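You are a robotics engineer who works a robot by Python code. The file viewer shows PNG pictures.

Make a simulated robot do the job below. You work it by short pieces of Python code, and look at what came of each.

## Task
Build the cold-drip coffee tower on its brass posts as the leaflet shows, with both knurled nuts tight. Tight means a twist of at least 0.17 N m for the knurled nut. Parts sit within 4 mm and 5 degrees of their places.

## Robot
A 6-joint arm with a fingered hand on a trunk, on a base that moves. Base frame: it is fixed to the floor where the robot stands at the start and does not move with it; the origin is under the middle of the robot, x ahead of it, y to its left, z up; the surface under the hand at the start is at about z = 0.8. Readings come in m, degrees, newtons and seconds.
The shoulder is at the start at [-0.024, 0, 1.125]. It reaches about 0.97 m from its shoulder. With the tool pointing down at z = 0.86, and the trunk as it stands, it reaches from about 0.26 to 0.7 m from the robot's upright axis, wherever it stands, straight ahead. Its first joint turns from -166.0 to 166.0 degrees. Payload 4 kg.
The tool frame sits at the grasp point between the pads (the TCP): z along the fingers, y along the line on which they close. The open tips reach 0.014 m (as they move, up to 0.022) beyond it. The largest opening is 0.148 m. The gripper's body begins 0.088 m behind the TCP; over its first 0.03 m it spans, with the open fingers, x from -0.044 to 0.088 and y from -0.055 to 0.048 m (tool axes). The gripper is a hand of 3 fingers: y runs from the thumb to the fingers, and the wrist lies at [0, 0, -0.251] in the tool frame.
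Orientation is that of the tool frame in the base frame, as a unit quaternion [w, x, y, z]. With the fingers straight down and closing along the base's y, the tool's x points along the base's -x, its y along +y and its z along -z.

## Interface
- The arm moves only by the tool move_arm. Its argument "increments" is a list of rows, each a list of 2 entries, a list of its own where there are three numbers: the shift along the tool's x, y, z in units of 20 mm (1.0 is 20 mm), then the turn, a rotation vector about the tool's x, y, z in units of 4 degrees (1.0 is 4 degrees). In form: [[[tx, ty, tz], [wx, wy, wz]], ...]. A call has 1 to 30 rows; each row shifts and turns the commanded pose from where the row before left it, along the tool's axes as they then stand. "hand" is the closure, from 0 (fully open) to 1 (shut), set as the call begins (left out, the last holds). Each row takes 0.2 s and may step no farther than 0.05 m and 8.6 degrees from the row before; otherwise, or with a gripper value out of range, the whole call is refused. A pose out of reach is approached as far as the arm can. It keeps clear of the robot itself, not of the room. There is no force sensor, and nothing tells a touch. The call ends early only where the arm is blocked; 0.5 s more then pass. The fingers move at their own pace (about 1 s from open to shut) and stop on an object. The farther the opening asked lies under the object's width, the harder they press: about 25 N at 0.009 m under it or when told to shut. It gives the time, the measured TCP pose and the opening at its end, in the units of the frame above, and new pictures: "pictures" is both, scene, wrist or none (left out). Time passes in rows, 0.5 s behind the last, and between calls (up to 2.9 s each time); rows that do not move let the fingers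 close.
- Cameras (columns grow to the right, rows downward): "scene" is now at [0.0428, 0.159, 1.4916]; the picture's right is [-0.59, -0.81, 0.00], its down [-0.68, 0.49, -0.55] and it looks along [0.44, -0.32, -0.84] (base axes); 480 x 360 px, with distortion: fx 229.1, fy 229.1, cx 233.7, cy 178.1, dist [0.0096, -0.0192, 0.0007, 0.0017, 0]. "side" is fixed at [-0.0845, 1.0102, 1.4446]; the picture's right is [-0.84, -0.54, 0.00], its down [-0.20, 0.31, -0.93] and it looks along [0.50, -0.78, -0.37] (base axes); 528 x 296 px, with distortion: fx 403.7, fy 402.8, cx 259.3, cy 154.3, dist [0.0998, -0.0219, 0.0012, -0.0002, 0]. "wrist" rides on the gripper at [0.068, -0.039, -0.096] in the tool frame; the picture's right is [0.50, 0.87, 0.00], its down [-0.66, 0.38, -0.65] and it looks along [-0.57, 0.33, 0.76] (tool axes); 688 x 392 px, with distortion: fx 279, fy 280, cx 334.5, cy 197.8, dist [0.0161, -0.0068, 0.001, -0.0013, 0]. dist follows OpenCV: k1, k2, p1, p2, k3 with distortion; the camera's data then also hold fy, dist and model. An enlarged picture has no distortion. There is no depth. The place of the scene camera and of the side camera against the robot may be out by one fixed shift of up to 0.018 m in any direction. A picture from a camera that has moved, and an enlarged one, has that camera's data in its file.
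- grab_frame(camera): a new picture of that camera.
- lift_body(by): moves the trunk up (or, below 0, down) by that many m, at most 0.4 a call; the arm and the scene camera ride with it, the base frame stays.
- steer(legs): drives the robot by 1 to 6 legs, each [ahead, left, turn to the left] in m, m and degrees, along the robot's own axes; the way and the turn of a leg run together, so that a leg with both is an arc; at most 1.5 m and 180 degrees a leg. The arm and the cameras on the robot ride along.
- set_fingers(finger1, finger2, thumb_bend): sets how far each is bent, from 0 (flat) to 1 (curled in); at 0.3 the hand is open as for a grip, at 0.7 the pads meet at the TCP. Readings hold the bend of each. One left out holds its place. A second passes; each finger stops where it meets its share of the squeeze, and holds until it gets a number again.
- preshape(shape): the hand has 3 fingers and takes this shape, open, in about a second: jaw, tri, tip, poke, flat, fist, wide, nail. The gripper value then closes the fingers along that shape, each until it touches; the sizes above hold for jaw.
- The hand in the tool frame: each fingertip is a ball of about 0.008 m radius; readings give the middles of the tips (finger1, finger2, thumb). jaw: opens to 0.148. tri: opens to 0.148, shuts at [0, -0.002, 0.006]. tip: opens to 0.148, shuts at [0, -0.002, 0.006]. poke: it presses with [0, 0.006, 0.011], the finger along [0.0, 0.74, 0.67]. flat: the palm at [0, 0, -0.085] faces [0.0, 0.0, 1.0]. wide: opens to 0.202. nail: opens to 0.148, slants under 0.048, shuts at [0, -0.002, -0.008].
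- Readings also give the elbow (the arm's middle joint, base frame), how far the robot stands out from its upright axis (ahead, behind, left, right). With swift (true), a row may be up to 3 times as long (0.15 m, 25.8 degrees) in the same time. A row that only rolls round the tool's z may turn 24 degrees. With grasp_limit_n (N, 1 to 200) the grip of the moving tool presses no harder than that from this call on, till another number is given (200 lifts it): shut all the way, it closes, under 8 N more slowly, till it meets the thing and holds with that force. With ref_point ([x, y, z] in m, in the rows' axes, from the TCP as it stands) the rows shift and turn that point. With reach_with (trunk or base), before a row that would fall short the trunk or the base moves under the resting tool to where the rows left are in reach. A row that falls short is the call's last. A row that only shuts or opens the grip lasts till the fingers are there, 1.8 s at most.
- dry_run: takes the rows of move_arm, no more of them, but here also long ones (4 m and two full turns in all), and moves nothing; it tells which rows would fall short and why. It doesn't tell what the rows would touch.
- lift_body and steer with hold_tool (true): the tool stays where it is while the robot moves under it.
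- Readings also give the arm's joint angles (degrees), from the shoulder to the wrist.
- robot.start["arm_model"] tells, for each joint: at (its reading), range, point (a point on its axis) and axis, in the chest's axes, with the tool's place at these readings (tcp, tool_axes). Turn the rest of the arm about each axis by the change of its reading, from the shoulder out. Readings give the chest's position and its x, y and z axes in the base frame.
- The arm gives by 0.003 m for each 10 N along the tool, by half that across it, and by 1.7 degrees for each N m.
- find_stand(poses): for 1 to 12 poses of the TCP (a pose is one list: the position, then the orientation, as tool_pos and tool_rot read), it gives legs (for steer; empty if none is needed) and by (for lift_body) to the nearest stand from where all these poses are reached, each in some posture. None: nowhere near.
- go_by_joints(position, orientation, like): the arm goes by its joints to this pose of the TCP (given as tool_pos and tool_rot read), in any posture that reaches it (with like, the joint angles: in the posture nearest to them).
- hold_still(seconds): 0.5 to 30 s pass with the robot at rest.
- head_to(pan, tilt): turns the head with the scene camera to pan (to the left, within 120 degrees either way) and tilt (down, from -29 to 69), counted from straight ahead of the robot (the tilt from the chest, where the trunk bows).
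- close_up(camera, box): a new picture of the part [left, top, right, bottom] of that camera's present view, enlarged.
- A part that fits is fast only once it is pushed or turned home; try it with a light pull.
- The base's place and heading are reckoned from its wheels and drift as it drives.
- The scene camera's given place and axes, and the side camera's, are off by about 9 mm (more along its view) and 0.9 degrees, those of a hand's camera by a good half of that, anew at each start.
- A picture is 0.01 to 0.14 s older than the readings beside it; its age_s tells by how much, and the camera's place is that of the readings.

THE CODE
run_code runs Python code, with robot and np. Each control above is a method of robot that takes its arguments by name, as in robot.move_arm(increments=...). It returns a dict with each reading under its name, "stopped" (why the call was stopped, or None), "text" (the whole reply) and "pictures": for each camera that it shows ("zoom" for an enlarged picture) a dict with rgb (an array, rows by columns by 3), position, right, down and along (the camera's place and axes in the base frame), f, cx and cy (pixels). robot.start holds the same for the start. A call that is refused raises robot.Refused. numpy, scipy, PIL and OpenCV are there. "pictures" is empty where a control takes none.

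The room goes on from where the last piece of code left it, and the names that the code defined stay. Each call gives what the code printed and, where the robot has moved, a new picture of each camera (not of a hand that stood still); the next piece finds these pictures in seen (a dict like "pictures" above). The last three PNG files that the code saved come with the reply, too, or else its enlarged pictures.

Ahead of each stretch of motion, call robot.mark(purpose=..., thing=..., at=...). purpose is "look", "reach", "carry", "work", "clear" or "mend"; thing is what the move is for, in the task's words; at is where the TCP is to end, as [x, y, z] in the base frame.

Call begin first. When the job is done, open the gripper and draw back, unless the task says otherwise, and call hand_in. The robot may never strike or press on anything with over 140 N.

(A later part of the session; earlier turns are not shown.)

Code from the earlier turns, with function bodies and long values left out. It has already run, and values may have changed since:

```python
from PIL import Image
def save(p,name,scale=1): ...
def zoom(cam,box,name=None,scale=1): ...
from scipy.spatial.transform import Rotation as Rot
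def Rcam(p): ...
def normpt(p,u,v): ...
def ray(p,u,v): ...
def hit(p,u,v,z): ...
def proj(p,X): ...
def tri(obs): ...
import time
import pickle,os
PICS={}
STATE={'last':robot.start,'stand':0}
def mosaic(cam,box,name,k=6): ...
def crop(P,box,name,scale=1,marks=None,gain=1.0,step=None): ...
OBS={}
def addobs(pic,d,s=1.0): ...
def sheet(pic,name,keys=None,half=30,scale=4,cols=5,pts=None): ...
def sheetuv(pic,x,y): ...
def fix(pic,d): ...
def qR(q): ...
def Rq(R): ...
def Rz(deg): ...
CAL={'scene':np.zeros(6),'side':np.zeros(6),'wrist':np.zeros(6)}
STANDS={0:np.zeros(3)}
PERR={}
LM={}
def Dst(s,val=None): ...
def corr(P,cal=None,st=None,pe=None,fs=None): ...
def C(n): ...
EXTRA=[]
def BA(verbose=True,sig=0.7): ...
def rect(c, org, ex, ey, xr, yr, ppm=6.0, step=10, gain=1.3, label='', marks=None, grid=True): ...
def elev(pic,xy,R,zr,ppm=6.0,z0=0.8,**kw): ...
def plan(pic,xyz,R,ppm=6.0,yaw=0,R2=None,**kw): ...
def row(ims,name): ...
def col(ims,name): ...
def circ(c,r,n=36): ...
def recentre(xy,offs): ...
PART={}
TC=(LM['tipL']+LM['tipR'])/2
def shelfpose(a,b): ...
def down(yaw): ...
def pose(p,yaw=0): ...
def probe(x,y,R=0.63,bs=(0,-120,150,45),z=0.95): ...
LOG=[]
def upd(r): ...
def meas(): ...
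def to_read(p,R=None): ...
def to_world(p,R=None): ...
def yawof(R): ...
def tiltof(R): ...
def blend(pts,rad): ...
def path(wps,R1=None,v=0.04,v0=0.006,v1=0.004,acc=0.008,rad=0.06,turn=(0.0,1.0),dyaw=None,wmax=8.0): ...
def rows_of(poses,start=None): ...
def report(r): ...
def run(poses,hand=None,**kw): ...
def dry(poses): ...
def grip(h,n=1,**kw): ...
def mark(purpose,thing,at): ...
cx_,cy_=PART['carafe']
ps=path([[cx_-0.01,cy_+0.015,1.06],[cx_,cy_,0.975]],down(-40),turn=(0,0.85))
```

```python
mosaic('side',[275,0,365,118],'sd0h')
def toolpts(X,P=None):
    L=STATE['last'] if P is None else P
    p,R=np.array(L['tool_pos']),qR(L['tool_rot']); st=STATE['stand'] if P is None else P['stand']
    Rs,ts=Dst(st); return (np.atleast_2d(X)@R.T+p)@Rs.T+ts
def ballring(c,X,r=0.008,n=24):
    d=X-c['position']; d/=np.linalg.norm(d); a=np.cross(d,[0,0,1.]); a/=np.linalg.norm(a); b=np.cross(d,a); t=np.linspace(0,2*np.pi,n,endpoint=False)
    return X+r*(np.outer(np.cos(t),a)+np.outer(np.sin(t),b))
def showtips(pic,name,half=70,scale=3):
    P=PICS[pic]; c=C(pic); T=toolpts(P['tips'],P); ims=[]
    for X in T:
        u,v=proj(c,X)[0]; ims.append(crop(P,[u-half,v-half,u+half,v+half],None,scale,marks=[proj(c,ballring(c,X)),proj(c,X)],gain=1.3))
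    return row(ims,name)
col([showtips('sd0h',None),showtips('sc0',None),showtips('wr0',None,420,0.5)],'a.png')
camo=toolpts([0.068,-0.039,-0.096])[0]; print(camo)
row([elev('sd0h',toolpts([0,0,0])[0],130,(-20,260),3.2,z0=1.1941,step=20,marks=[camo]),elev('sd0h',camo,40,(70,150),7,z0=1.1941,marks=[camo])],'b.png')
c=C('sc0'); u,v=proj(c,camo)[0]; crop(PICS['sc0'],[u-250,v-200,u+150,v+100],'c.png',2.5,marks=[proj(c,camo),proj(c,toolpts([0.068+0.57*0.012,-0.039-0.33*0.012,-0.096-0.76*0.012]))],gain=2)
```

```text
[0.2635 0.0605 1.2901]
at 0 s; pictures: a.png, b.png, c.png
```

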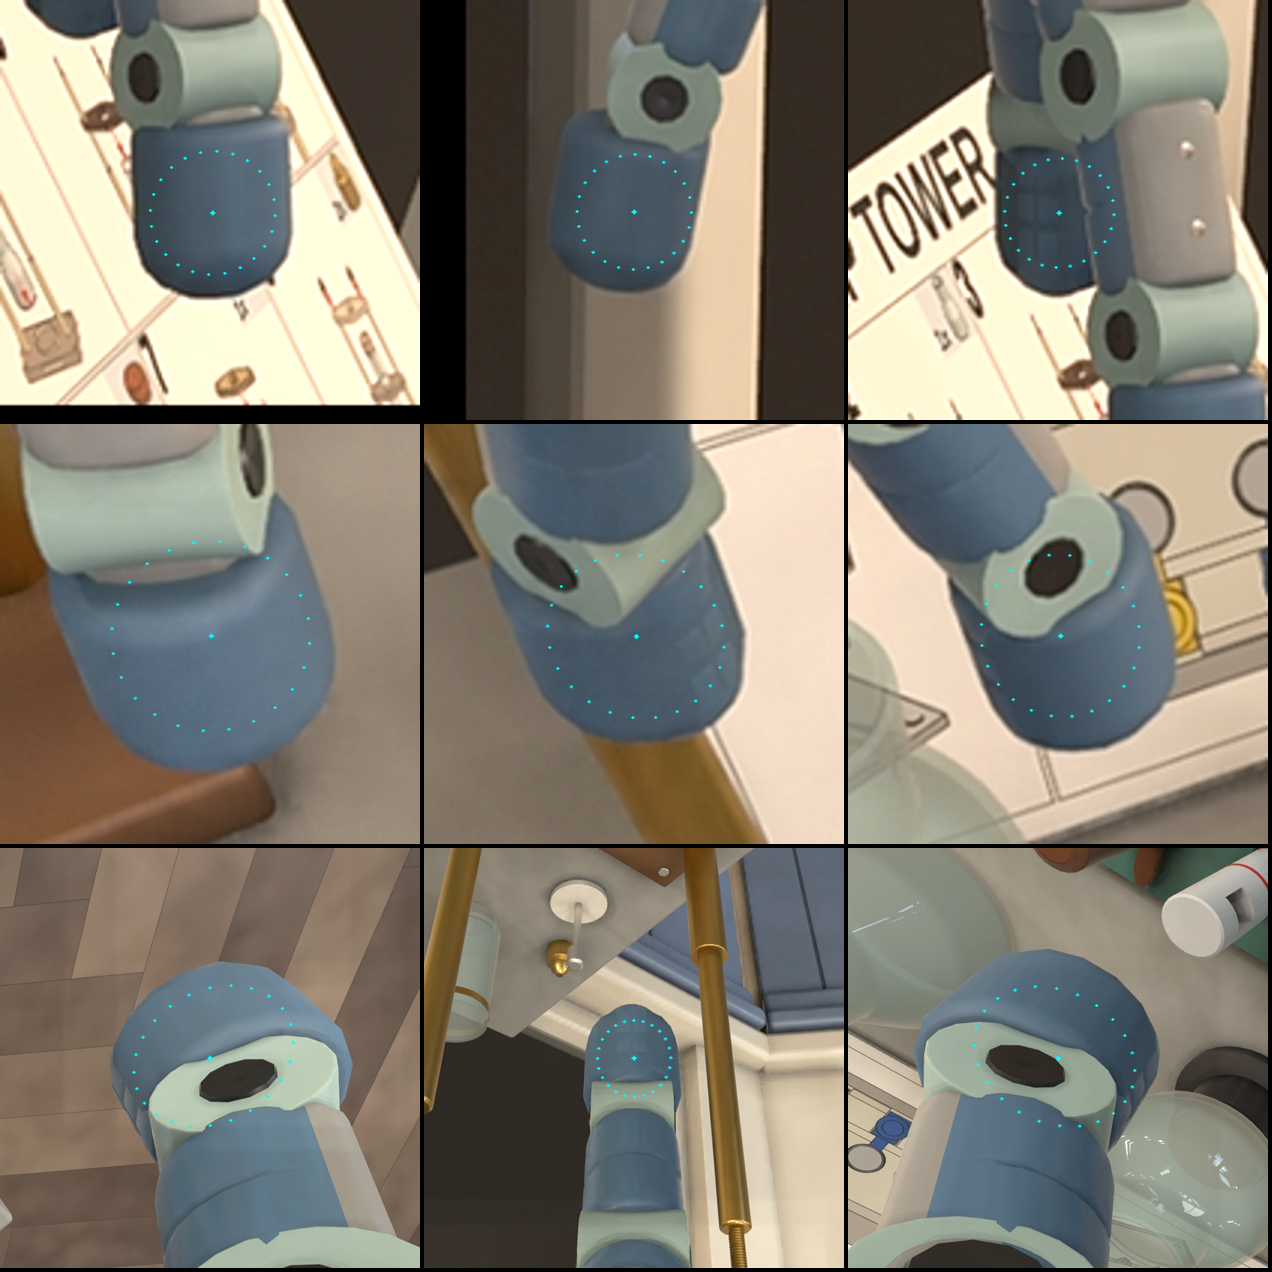

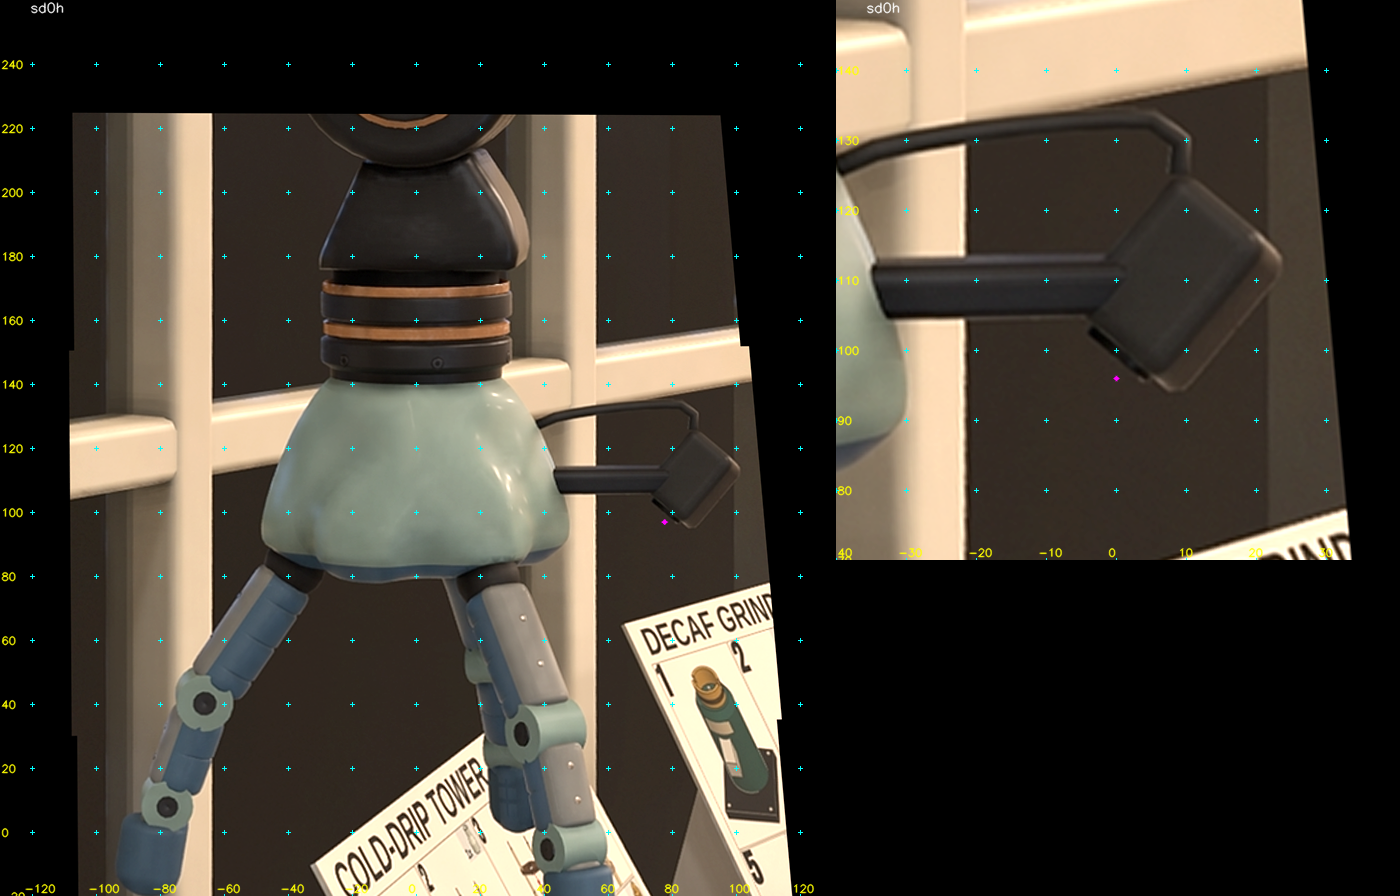

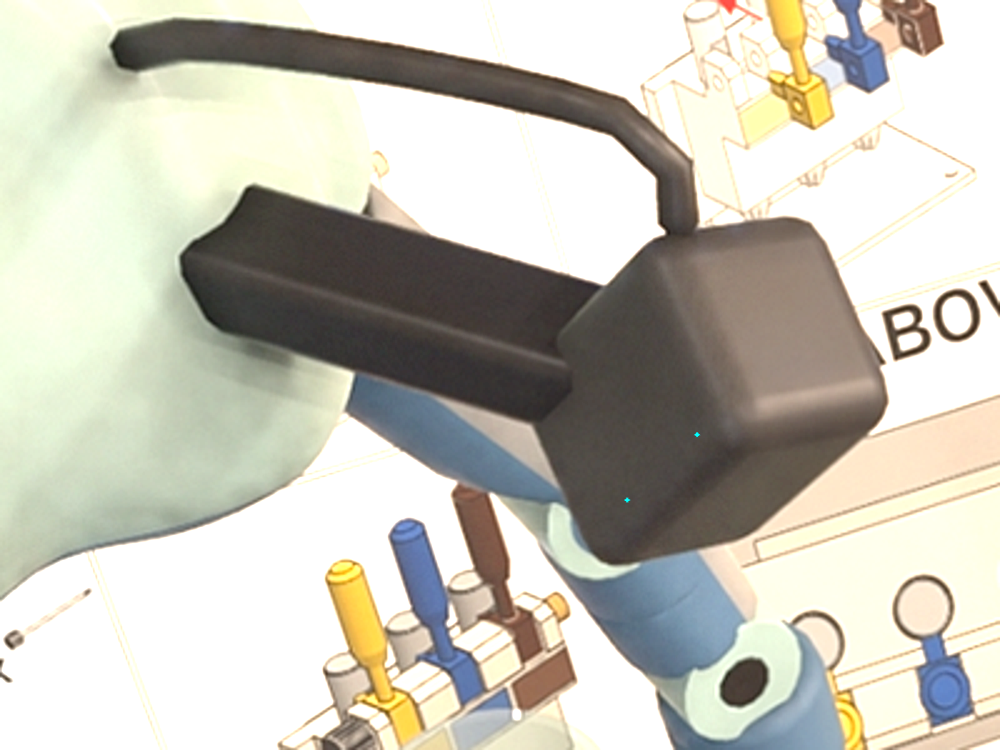

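```python
mark('reach','carafe',[cx_,cy_,0.913])
r=run(ps,hand=0.42)
```

```text
t 3.6 stopped None | world [ 0.5424 -0.2118  0.9736] yaw -39.88 tilt [-0.11  0.04] | meas-cmd mm [-1.5  0.  -1.4] deg [0.04 0.11 0.12]
   width 0.0859 tips [[0.0445, 0.0247, 0.0057], [-0.0443, 0.0249, 0.0061], [0.0006, -0.0509, 0.0065]] q [21.2, 37.1, 0.0, 76.4, 3.3, 59.6, -72.7] trunk [-0.275, 0.042]
at 4 s; pictures: scene, wrist, side
```

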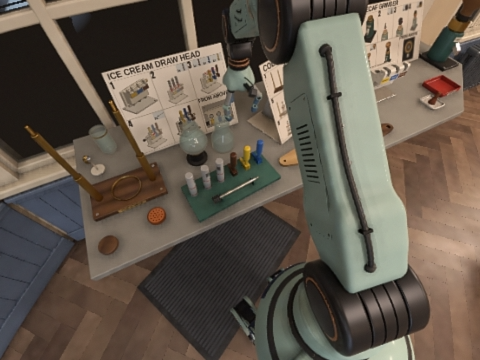

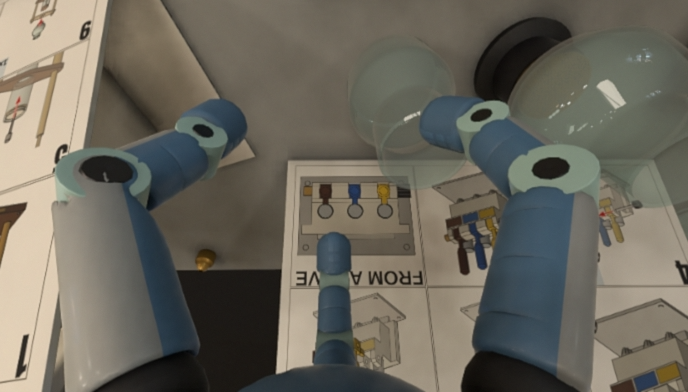

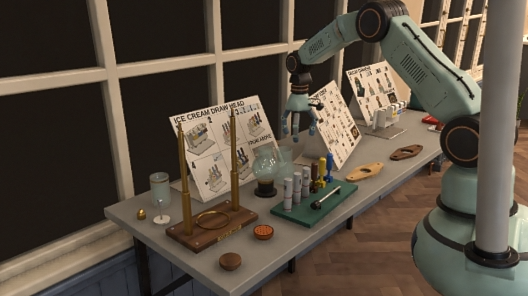

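```python
mosaic('scene',[60,50,300,230],'sc1'); mosaic('side',[235,90,335,215],'sd1'); mosaic('wrist',[170,10,520,290],'wr1')
for k,n in zip(['sc1','sd1','wr1'],'abc'):
    P=PICS[k]; h,w=P['rgb'].shape[:2]; c=C(k)
    crop(P,[0,0,w,h],n+'.png',min(1300/w,1000/h),step=200,marks=[proj(c,circ([cx_,cy_,0.9255],0.028)),proj(c,circ([cx_,cy_,0.799],0.043)),proj(c,circ([*PART['globe'],0.962],0.0253))]+[proj(c,v) for v in LM.values()])
    print(k,w,h,min(1300/w,1000/h))
```

```text
sc1 1454 1089 0.8940852819807428
sd1 597 751 1.3315579227696406
wr1 2102 1671 0.5984440454817475
at 4 s; pictures: a.png, b.png, c.png
```

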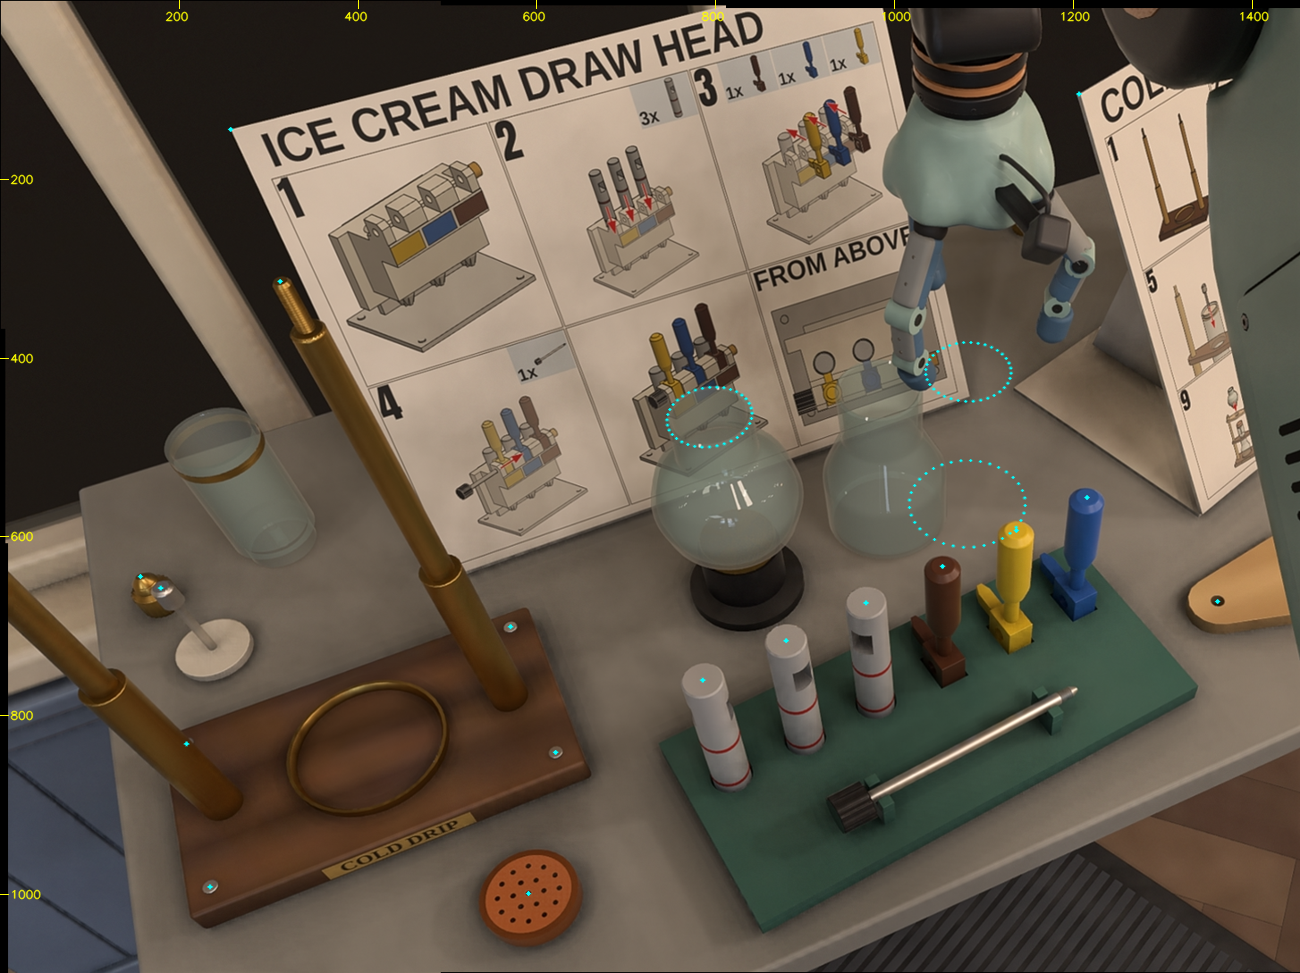

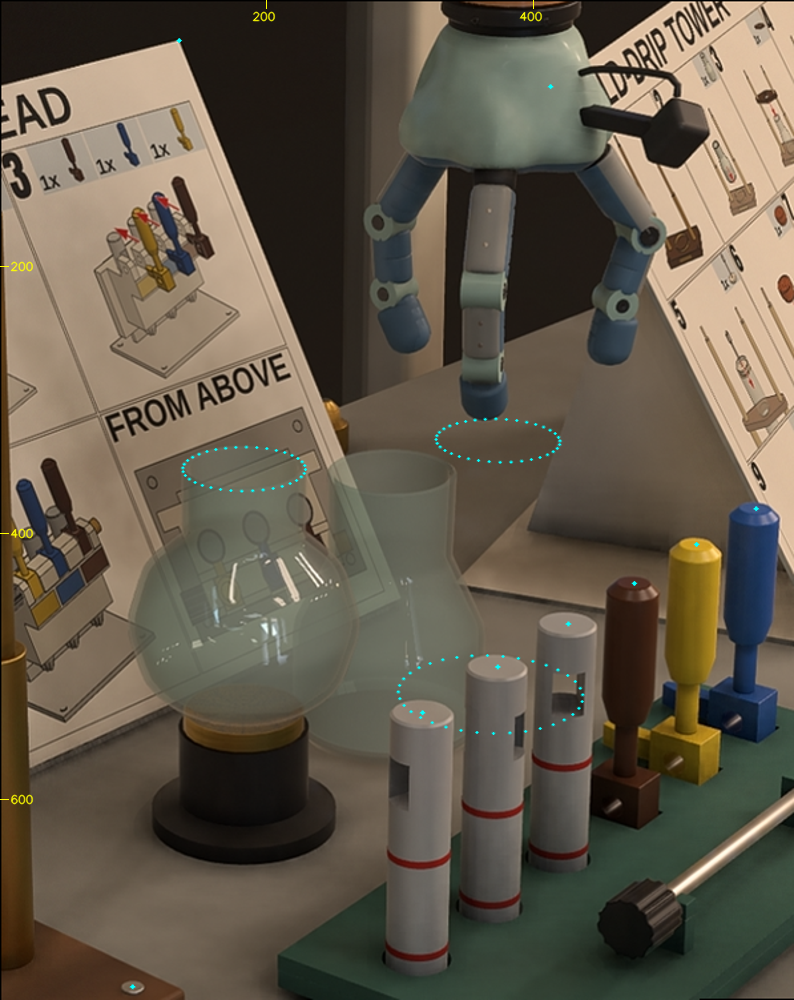

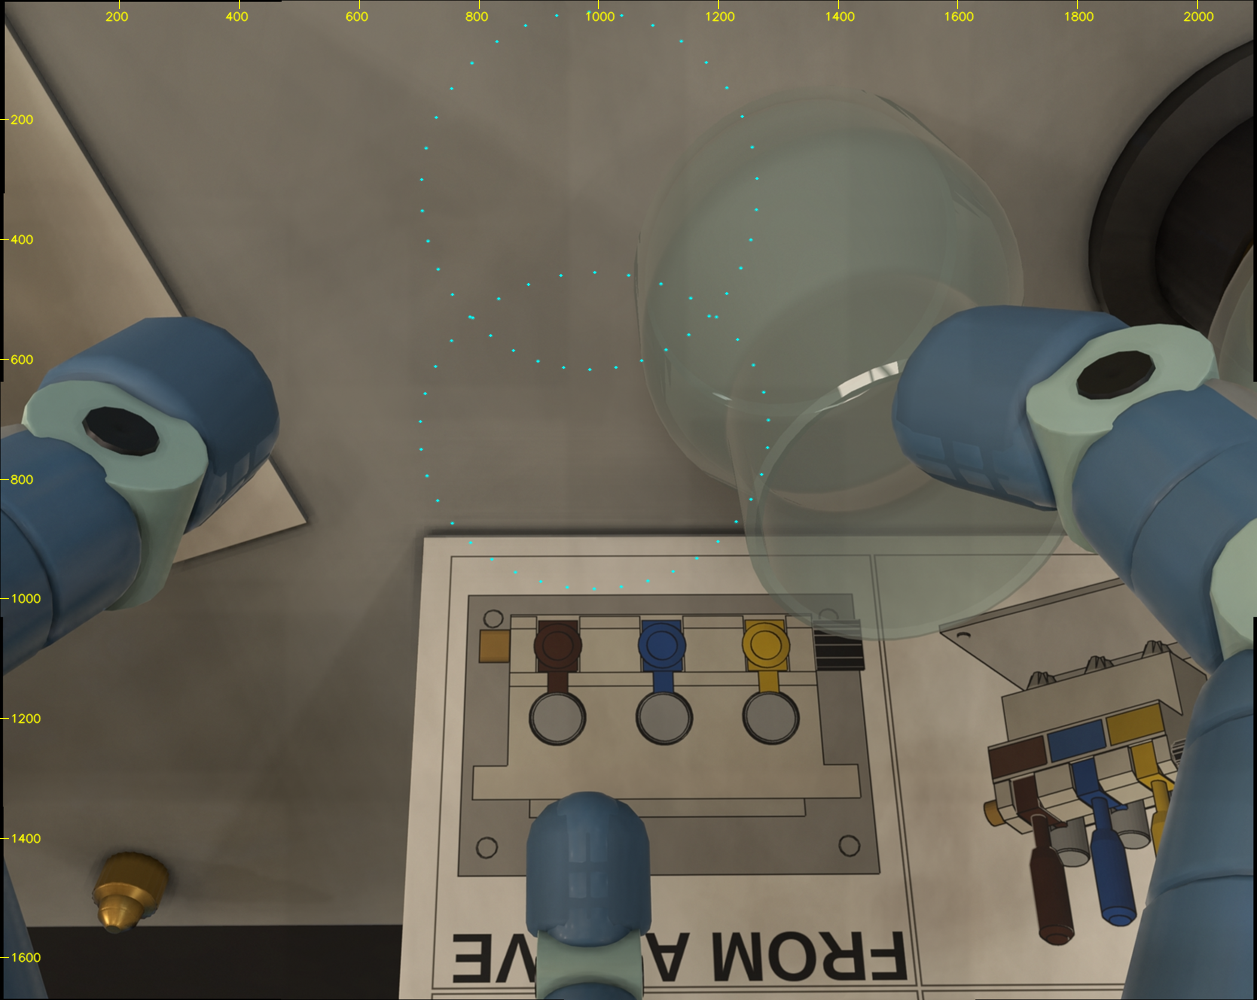

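```python
a=1/0.8940852819807428; b=1/1.3315579227696406; c_=1/0.5984440454817475
car2,e=tri([(C('sc1'),880*a,390*a),(C('sd1'),392*b,471*b)]); print(car2,e)
row([elev('sd1',car2,50,(-20,140),4.5),elev('sc1',car2,50,(-50,160),4.5),plan('wr1',[car2[0],car2[1],0.9255],40,6)],'a.png')
def predict(pic,keys):
    c=C(pic); h,w=PICS[pic]['rgb'].shape[:2]
    for k in keys:
        uv=proj(c,LM[k])[0]
        if 5<uv[0]<w-5 and 5<uv[1]<h-5: OBS[(pic,k)]=uv
predict('sc1',['SFL','SFR','SBR','tipR','orange','l1','hy','p1','iceTL'])
# leaflet features
addobs('wr1',dict(ia=(493,618),ib=(487,848),ic=(849,845),iceBR=(424,538),cdfoot=(306,522),nut2=(116,931)),c_)
for k in ['ia','ib','ic','iceBR','cdfoot','nut2']:
    pass
n=np.cross(LM['iceTL']-LM['iceTR'],np.array([0.6384,-0.2814,0.799])-LM['iceTR'])
def hitplane(c,uv,o,n):
    d=ray(c,*uv); return c['position']+d*((o-c['position'])@n)/(d@n)
for k in ['ia','ib','ic','iceBR']: LM[k]=hitplane(C('wr1'),OBS[('wr1',k)],LM['iceTR'],n)
LM['cdfoot']=hit(C('wr1'),*OBS[('wr1','cdfoot')],0.801); LM['nut2']=np.r_[PART['nut2'],0.8295]
predict('sc0',['ia','ib','iceBR','cdfoot','nut2']); predict('sd0',['ia','ib','ic','iceBR','cdfoot']); predict('wr0',['ia','ib','iceBR','cdfoot']); predict('sc1',['ic','iceBR','cdfoot'])
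sheet('sc1','s1.png',half=24,scale=4,cols=7); sheet('sc0','s2.png',keys=['ia','ib','iceBR','cdfoot','nut2'],half=24,scale=4,cols=7); sheet('sd0','s3.png',keys=['ia','ib','ic','iceBR','cdfoot'],half=24,scale=4,cols=7)
sheet('wr0','s4.png',keys=['ia','ib','iceBR','cdfoot'],half=48,scale=2,cols=7); sheet('wr1','s5.png',half=48,scale=2,cols=7)
ld=lambda n:np.array(Image.open(n))
Image.fromarray(np.vstack([ld('s%d.png'%i) for i in range(1,6)])).save('b.png')
for i in range(1,6): os.remove('s%d.png'%i)
```

```text
[ 0.5667 -0.1569  0.9229] [np.float64(0.000754338998974118), np.float64(0.0007543389989741363)]
at 4 s; pictures: a.png, b.png
```

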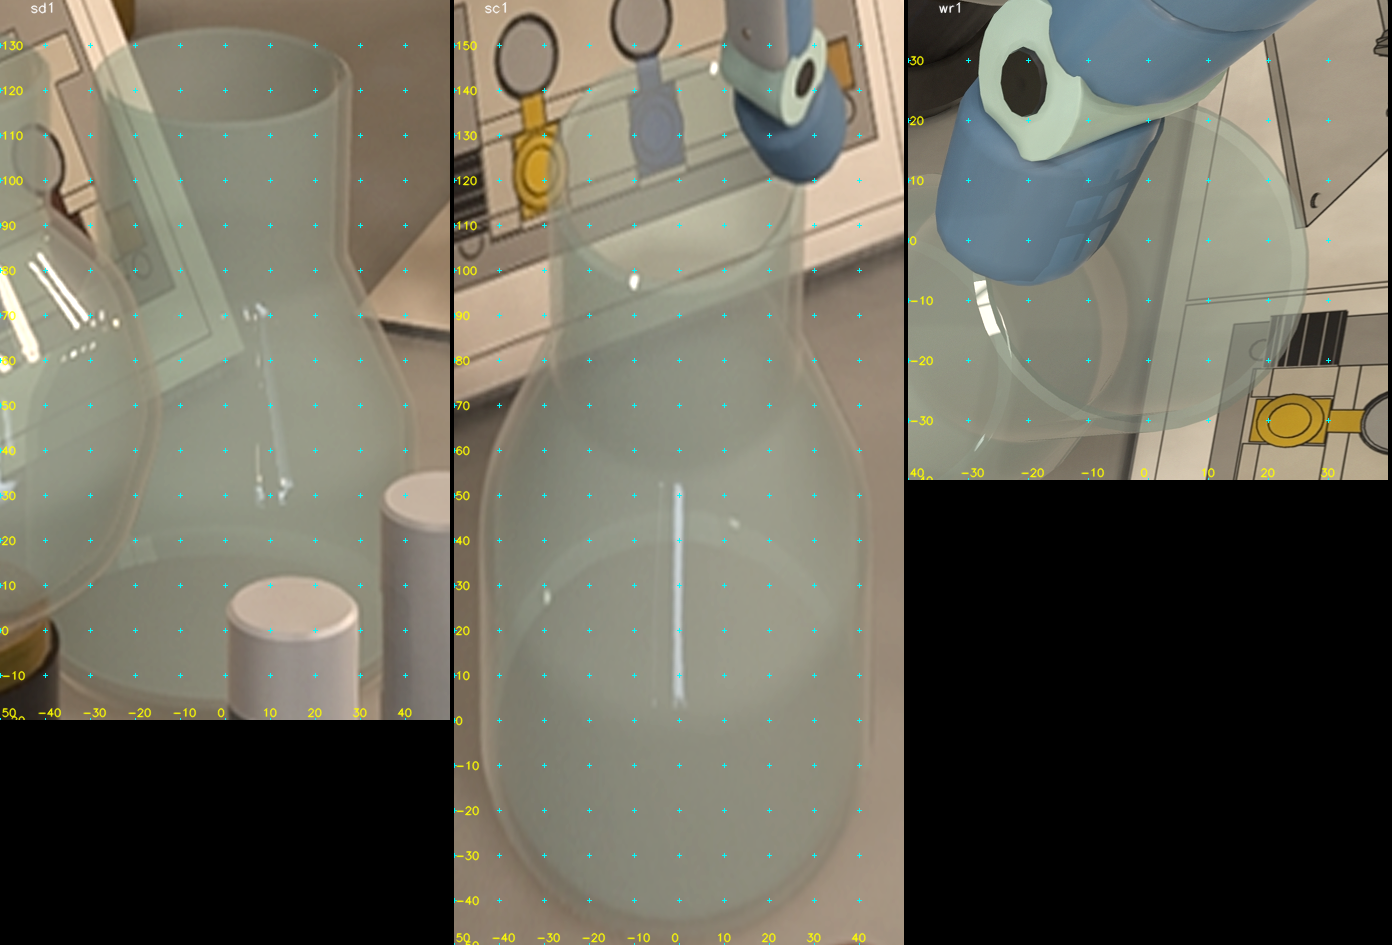

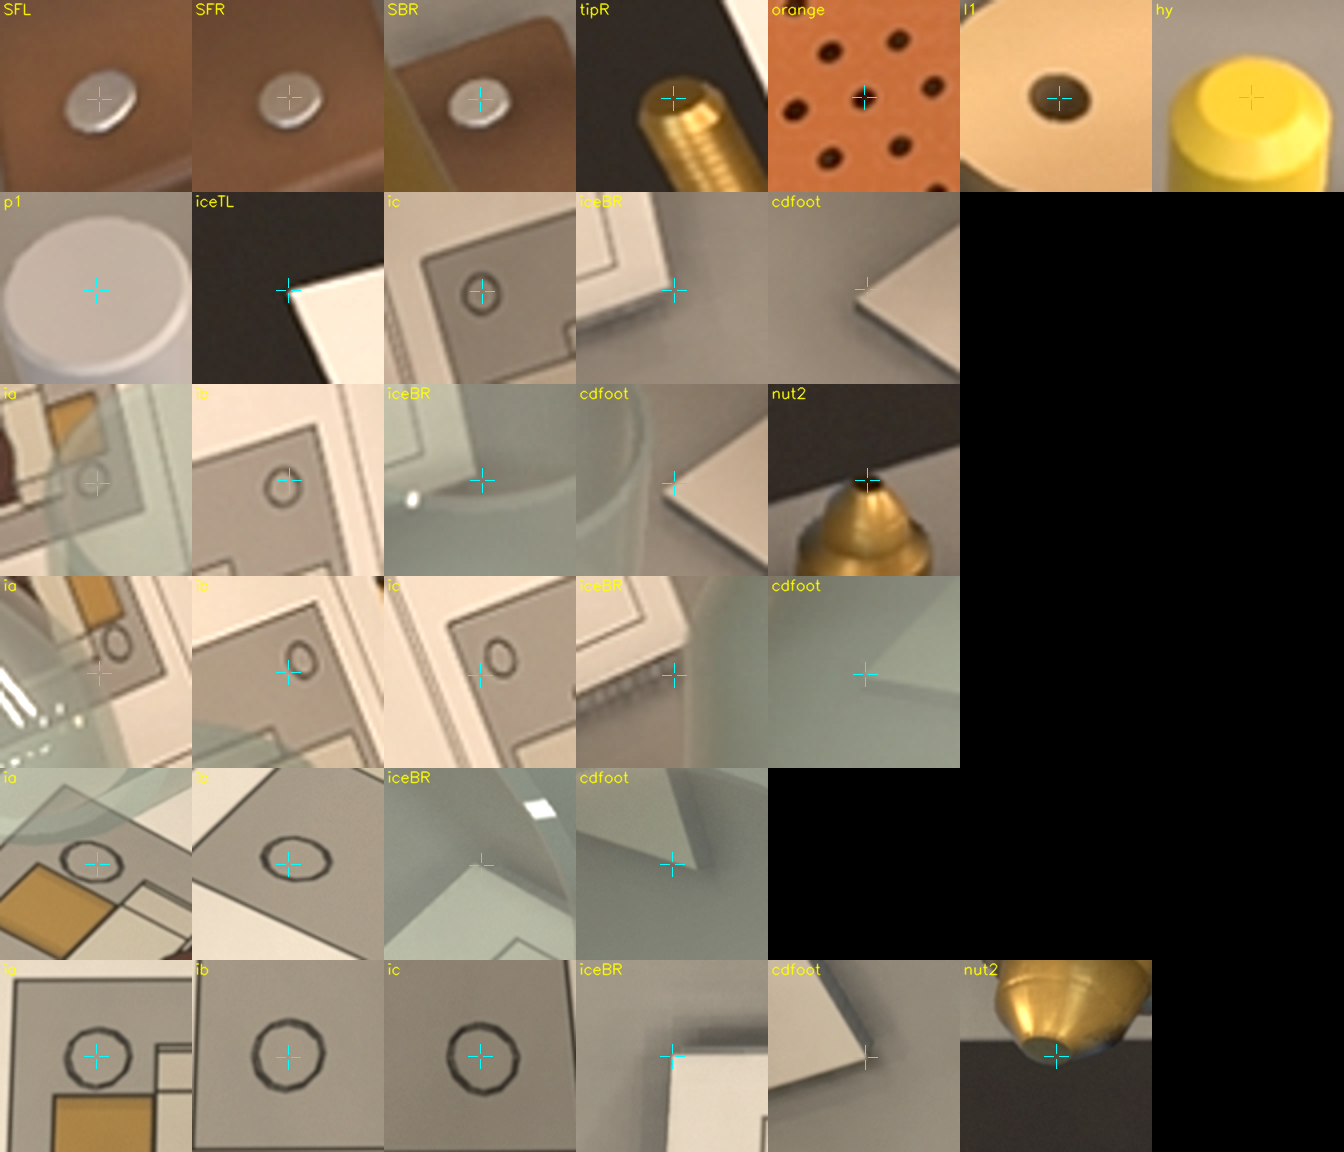

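```python
def fixo(pic,y0,d): fix(pic,{k:(x,y-y0) for k,(x,y) in d.items()})
fixo('sc1',0,dict(SFL=(99,99),SFR=(289,98),SBR=(478,101),tipR=(674,97),orange=(864,98),l1=(1059,98),hy=(1249,99),p1=(97,291),iceTL=(289,292),ic=(481,293),iceBR=(671,286),cdfoot=(856,301)))
fixo('sc0',384,dict(ia=(92,481),ib=(283,487),iceBR=(478,475),cdfoot=(664,491),nut2=(868,482)))
fixo('sd0',576,dict(ia=(117,643),ib=(302,659),ic=(500,658),iceBR=(692,638)))
fixo('wr0',768,dict(ia=(92,862),ib=(296,858),iceBR=(474,864),cdfoot=(697,869)))
fixo('wr1',960,dict(ia=(98,1058),ib=(289,1055),ic=(483,1059),iceBR=(672,1054),cdfoot=(866,1057),nut2=(1046,1050)))
for k in [('sd0','cdfoot'),('sd0','iceBR')]: OBS.pop(k)
old={k:v.copy() for k,v in LM.items()}
s=BA()
for k in ['tipL','tipR','SFL','d1','d2','nut1','nut2','knob','orange']: print(k,LM[k],((LM[k]-old[k])*1e3).round(1))
print(np.linalg.norm(LM['tipL']-LM['tipR']),{k:np.r_[np.degrees(v[:3]),v[3:]*1e3].round(2) for k,v in PERR.items()})
car2=recentre(car2,dict(sd1=0.2,sc1=-0.5)); print(car2)
M=[circ([*car2,0.9235],0.028)]
row([elev('sd1',car2,50,(60,140),4.5,marks=M),elev('sc1',car2,50,(60,160),4.5,marks=M),plan('wr1',[car2[0],car2[1],0.9235],40,6,marks=M)],'a.png')
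```

```text
sc0 23 rms 0.24 {}
sc1 12 rms 0.17 {}
sd0 24 rms 0.22 {}
wr0 17 rms 0.17 {}
wr1 6 rms 0.08 {}
scene [ 0.26 -0.38  0.31] [-2.3  5.1  7.7] -0.0001
side [-0.1  -0.21  0.29] [ 3.5  7.5 -4.2] -0.0003
wrist [0.03 0.05 0.31] [-1.1 -0.1 -2.9] -0.0009
tipL [0.6014 0.3125 1.1418] [ 0.3 -0.7 -0.9]
tipR [0.5697 0.1359 1.1419] [ 0.1 -1.5 -0.8]
SFL [0.5499 0.3371 0.8178] [ 0.1 -0.8 -2.3]
d1 [ 0.2855 -0.5815  0.808 ] [-2.1 -5.4 -2.5]
d2 [ 0.2378 -0.7548  0.808 ] [-2.6 -6.6 -2.5]
nut1 [0.803  0.2989 0.8281] [-0.1 -1.6 -1.3]
nut2 [ 0.7756 -0.4539  0.8262] [ 0.9 -5.9 -3.3]
knob [0.7368 0.2824 0.8703] [ 0.8 -1.2 -2.1]
orange [0.4356 0.1866 0.8159] [-0.6 -1.3 -2.3]
0.17940529944492625 {'sc0': array([ 0.01, -0.  , -0.  ,  0.03, -0.03, -0.02]), 'wr0': array([-0.  , -0.01, -0.02,  0.04, -0.1 ,  0.11]), 'sc1': array([-0.01, -0.  ,  0.  , -0.03,  0.03, -0.02]), 'wr1': array([ 0.02,  0.  ,  0.01, -0.02,  0.08, -0.06])}
[ 0.5659 -0.1558]
at 4 s; pictures: a.png
```

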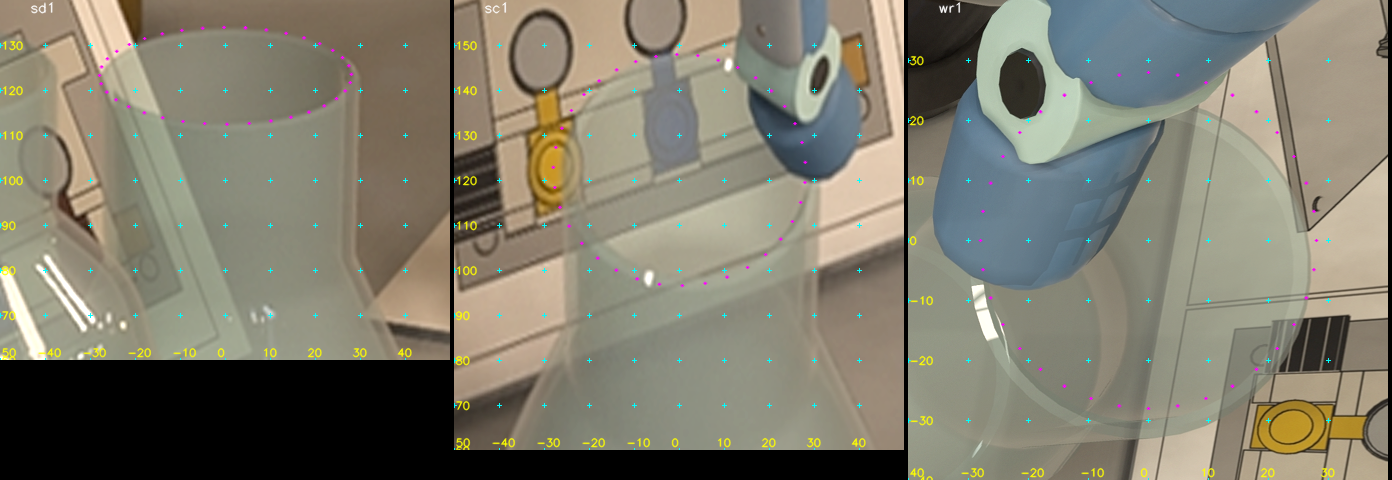

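```python
mosaic('side',[270,40,330,125],'sd1w'); mosaic('scene',[205,0,275,100],'sc1w')
L=STATE['last']; q7=np.radians(L['joint angles'][6]); ax6=np.array([np.cos(q7),-np.sin(q7),0])
Wc=toolpts([0,0,-0.251])[0]; A6=toolpts(ax6)[0]-toolpts([0,0,0])[0]; print(Wc,A6)
ims=[]
for w in (0.035,0.042):
    for pic in ('sd1w','sc1w'):
        ims.append(rect(C(pic),Wc+w*A6,np.cross([0,0,1],A6),[0,0,1],(-42,42),(-42,42),6,label='%s %.3f'%(pic,w),gain=1.8))
col([row(ims[:2],None),row(ims[2:],None)],'a.png')
ax=toolpts([0,0,-0.16])[0]; z0=toolpts([0,0,0])[0][2]
row([elev('sd1w',ax,60,(60,240),5,z0=z0),elev('sc1w',ax,60,(60,240),5,z0=z0)],'b.png')
```

```text
[ 0.5429 -0.212   1.2246] [ 0.3839  0.9234 -0.0001]
at 4 s; pictures: a.png, b.png
```

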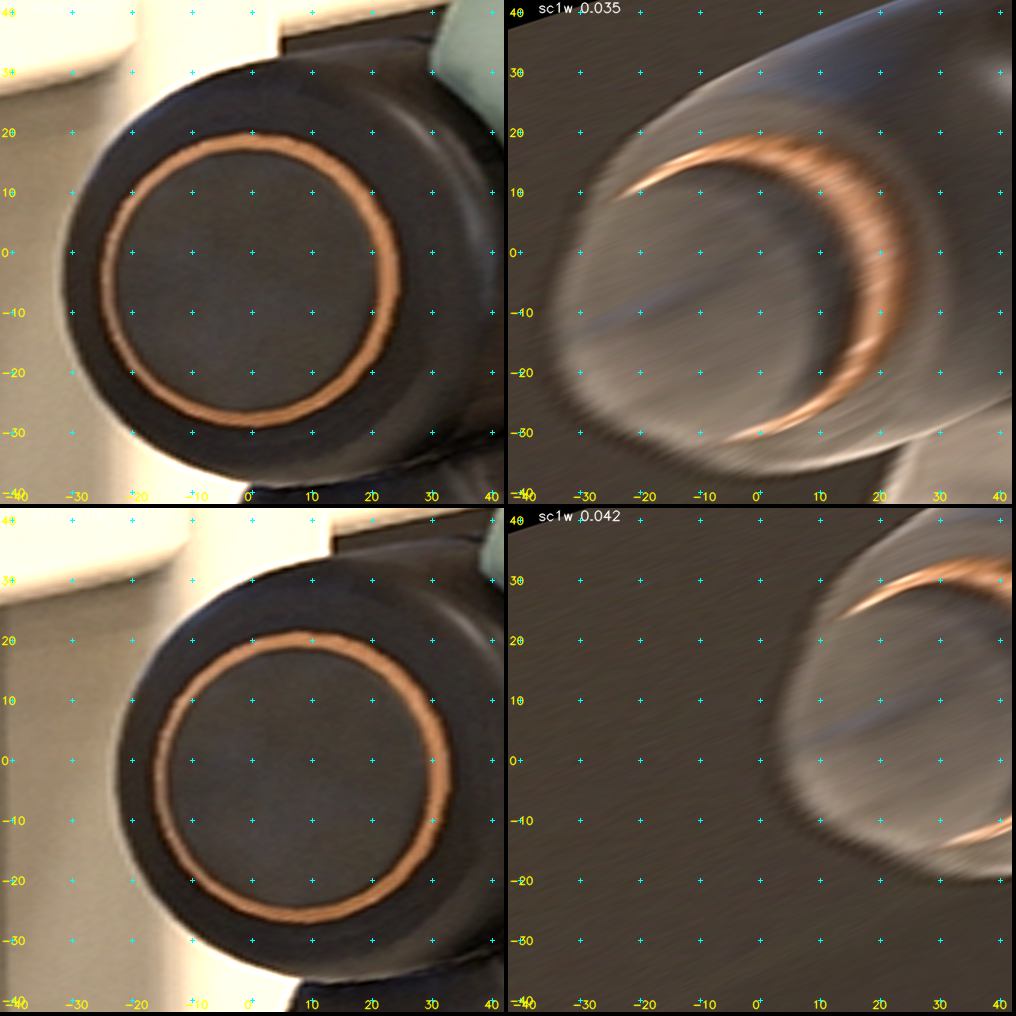

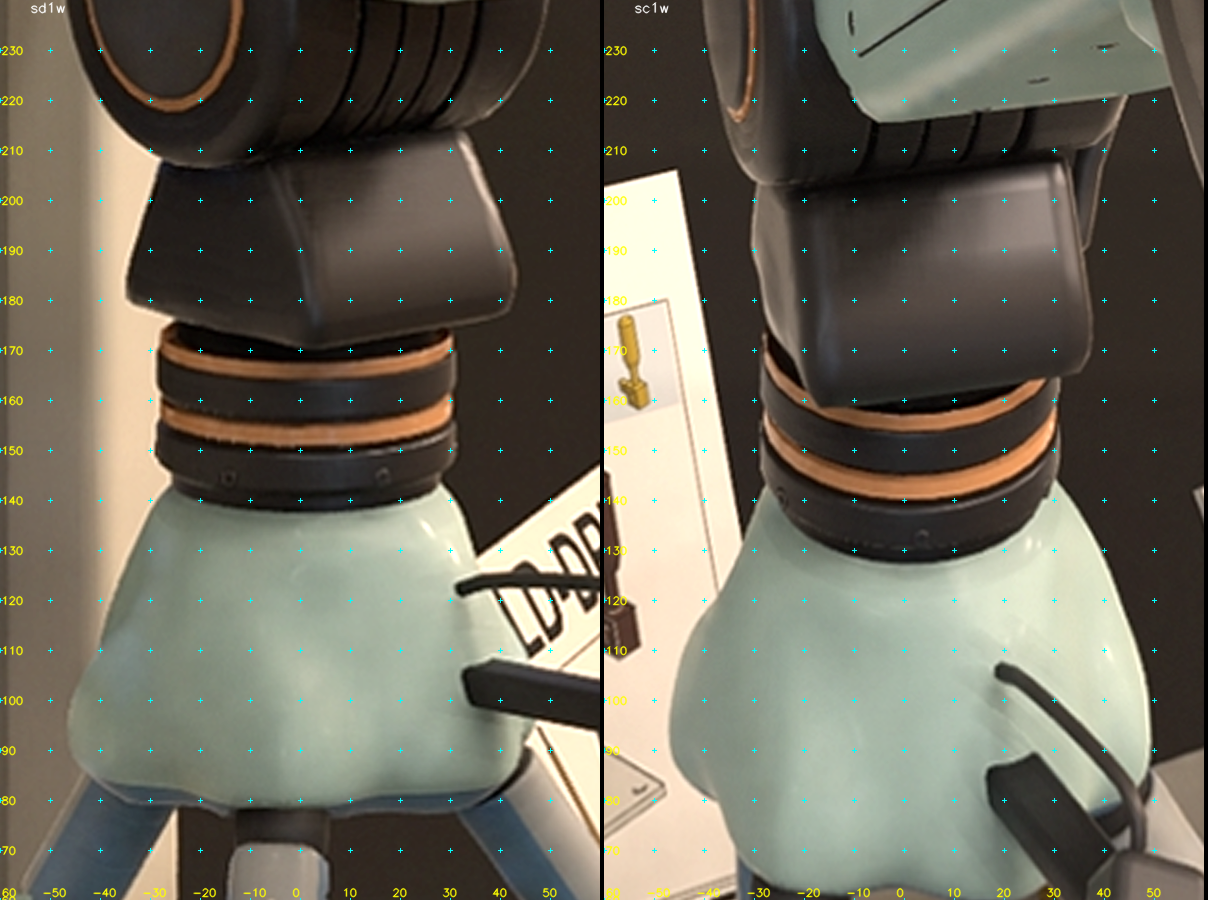

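```python
TOOLOBS=[]
def rect_uv(pic,org,ex,ey,x,y): return proj(C(pic),np.array(org)+1e-3*(x*np.array(ex)+y*np.array(ey)))[0]
def elev_uv(pic,xy,x,z):
    c=C(pic); d=np.array(xy[:2])-c['position'][:2]; d/=np.linalg.norm(d)
    return proj(c,np.array([xy[0]+d[1]*x*1e-3,xy[1]-d[0]*x*1e-3,z]))[0]
TOOLOBS.append(('sd1w',rect_uv('sd1w',Wc+0.035*A6,np.cross([0,0,1],A6),[0,0,1],-0.4,-4.7),np.array([0,0,-0.251]),ax6))
TOOLOBS.append(('sd1w',elev_uv('sd1w',ax,1.3,z0+0.16),np.array([0,0,-0.16]),np.array([0,0,1.])))
TOOLOBS.append(('sc1w',elev_uv('sc1w',ax,1.3,z0+0.16),np.array([0,0,-0.16]),np.array([0,0,1.])))
def toolres(lm,cal,st):
    out=[]
    for pic,uv,X,D in TOOLOBS:
        P=PICS[pic]; c=corr(P,cal[P['cam']],st[P['stand']]); Rs,ts=Dst(P['stand'],st[P['stand']]); R=Rs@qR(P['tool_rot'])
        Xw=R@X+Rs@P['tool_pos']+ts; n=np.cross(ray(c,*uv),R@D); n/=np.linalg.norm(n); out.append(n@(Xw-c['position'])/0.0006)
    return np.array(out)
EXTRA[:]=[toolres]
# part axes kept as image observations, so that they follow the calibration
def setaxis(k,pics,xy,z):
    for key in [q for q in AXES if q[1]==k]: AXES.pop(key)
    for pic in pics: AXES[(pic,k)]=proj(C(pic),[xy[0],xy[1],z])[0]
AXES={}
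def axis(k):
    A=[];b=[]
    for (pic,kk),uv in AXES.items():
        if kk==k:
            c=C(pic); d=ray(c,*uv); n=np.array([d[1],-d[0]]); n/=np.linalg.norm(n); A.append(n); b.append(n@c['position'][:2])
    return np.linalg.lstsq(np.array(A),np.array(b),rcond=None)[0]
old={k:v.copy() for k,v in LM.items()}
s=BA(); print(toolres(LM,CAL,STANDS)*0.6)
for k in ['tipL','tipR','SFL','d1','d2','nut1','nut2','knob','orange']: print(k,LM[k],((LM[k]-old[k])*1e3).round(1))
print(np.linalg.norm(LM['tipL']-LM['tipR']))
car2=np.array([0.5645,-0.1605]); zc=LM['SFL'][2]+0.1045
M=[circ([*car2,zc],0.0283)]
row([elev('sd1',car2,50,(60,140),4.5,marks=M),elev('sc1',car2,50,(60,160),4.5,marks=M),plan('wr1',[car2[0],car2[1],zc],40,6,marks=M)],'a.png')
```

```text
sc0 23 rms 0.24 {}
sc1 12 rms 0.18 {}
sd0 24 rms 0.22 {}
wr0 17 rms 0.17 {}
wr1 6 rms 0.09 {}
scene [ 0.31 -0.4   0.3 ] [-3.2  3.4  3.8] -0.0001
side [-0.07 -0.24  0.31] [ 2.7  4.8 -7.8] -0.0003
wrist [-0.01  0.05  0.28] [-0.3  3.1 -5.3] -0.0012
[0.1637 0.0433 0.0501]
tipL [0.6023 0.314  1.1459] [0.9 1.5 4.1]
tipR [0.5707 0.1372 1.146 ] [0.9 1.2 4.1]
SFL [0.5509 0.3385 0.8214] [1.1 1.4 3.6]
d1 [ 0.2866 -0.5815  0.8117] [ 1.1 -0.   3.6]
d2 [ 0.2389 -0.7551  0.8117] [ 1.1 -0.4  3.6]
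nut1 [0.8044 0.3003 0.8319] [1.5 1.5 3.8]
nut2 [ 0.7771 -0.4534  0.8304] [1.5 0.6 4.2]
knob [0.7381 0.2839 0.8741] [1.4 1.4 3.8]
orange [0.4365 0.1878 0.8194] [1.  1.2 3.5]
0.17966617140227756
at 4 s; pictures: a.png
```

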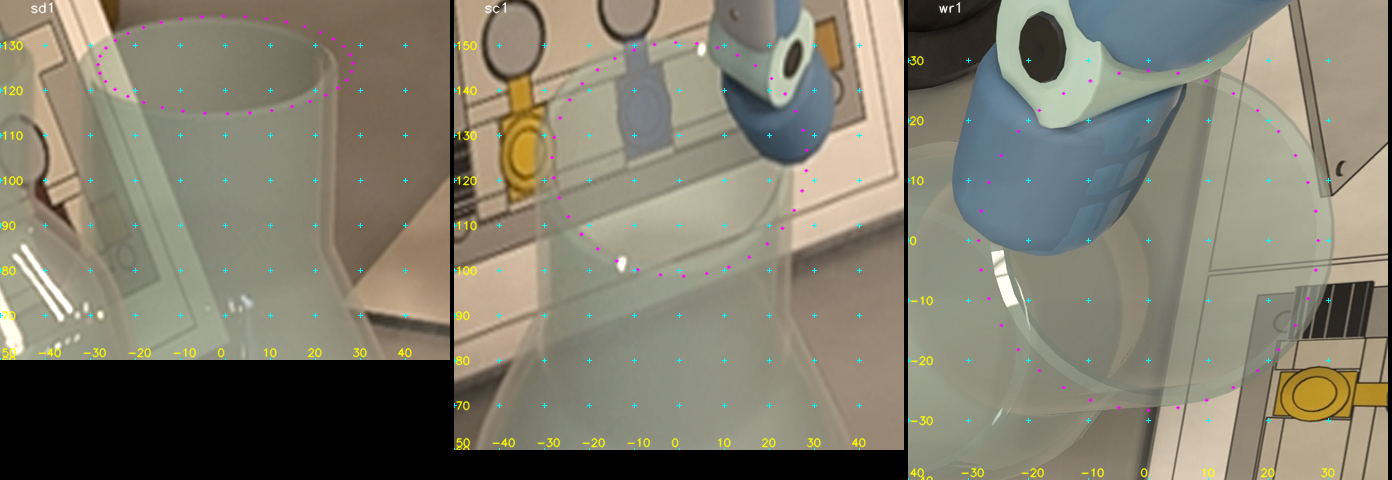

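```python
car2=recentre(car2,dict(sd1=-3.5,sc1=-3.4)); print(car2)
TC=(LM['tipL']+LM['tipR'])/2
off=np.array([0.001,0,0.001])
mark('reach','carafe',[*car2,0.914])
ps=path([np.r_[car2,0.968]+off,np.r_[car2,0.914]+off],down(-40),v=0.025,rad=0.02,v1=0.003)
r=run(ps,hand=0.48,pictures='none')
```

```text
[ 0.5672 -0.1582]
t 5.4 stopped None | world [ 0.5677 -0.1574  0.9125] yaw -39.88 tilt [-0.11  0.04] | meas-cmd mm [-0.5  0.8 -2.5] deg [0.04 0.11 0.12]
   width 0.0762 tips [[0.0393, 0.0232, 0.0056], [-0.0396, 0.0232, 0.0063], [-0.0002, -0.0458, 0.0067]] q [15.1, 42.5, 0.0, 76.4, 2.6, 53.7, -66.6] trunk [-0.275, 0.042]
at 5 s; pictures: scene, wrist, side
```

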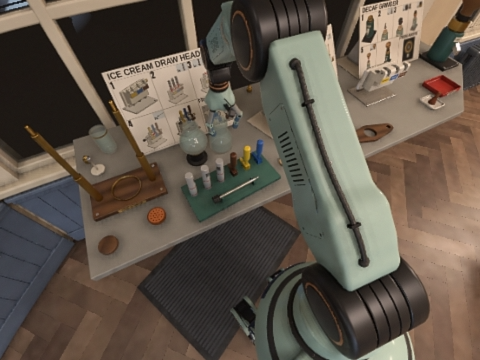

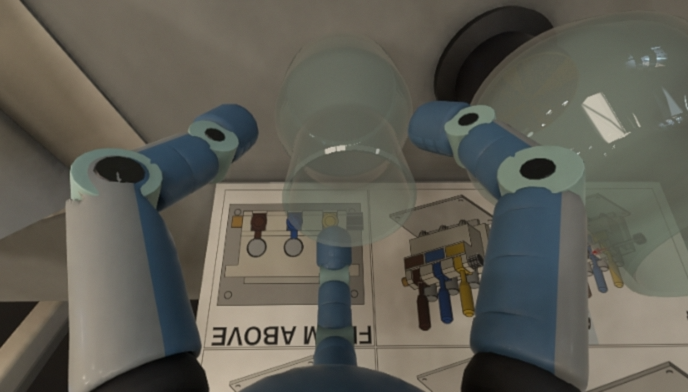

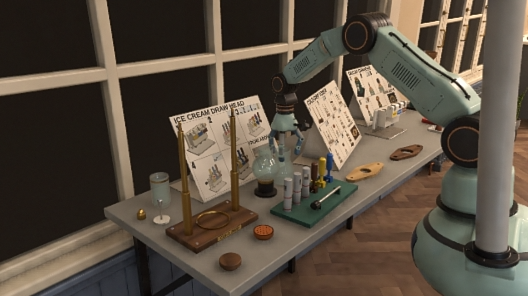

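```python
mosaic('scene',[185,85,255,165],'sc2'); mosaic('side',[250,100,320,180],'sd2'); mosaic('wrist',[190,100,450,310],'wr2',k=4)
M=[circ([*car2,0.926],0.0283)]
tp=toolpts(STATE['last']['fingertips'])
row([elev('sd2',car2,70,(60,180),3.5,marks=M+[ballring(C('sd2'),t) for t in tp]),elev('sc2',car2,70,(60,180),3.5,marks=M+[ballring(C('sc2'),t) for t in tp]),plan('wr2',[car2[0],car2[1],0.926],55,5,marks=M+[ballring(C('wr2'),t) for t in tp]+[LM['ia'],LM['iceBR'],LM['ic']])],'a.png')
print(PICS['wr2']['position'],toolpts([0.068,-0.039,-0.096]))
```

```text
[ 0.4889 -0.1434  1.0082] [[ 0.4907 -0.1438  1.0087]]
at 5 s; pictures: a.png
```

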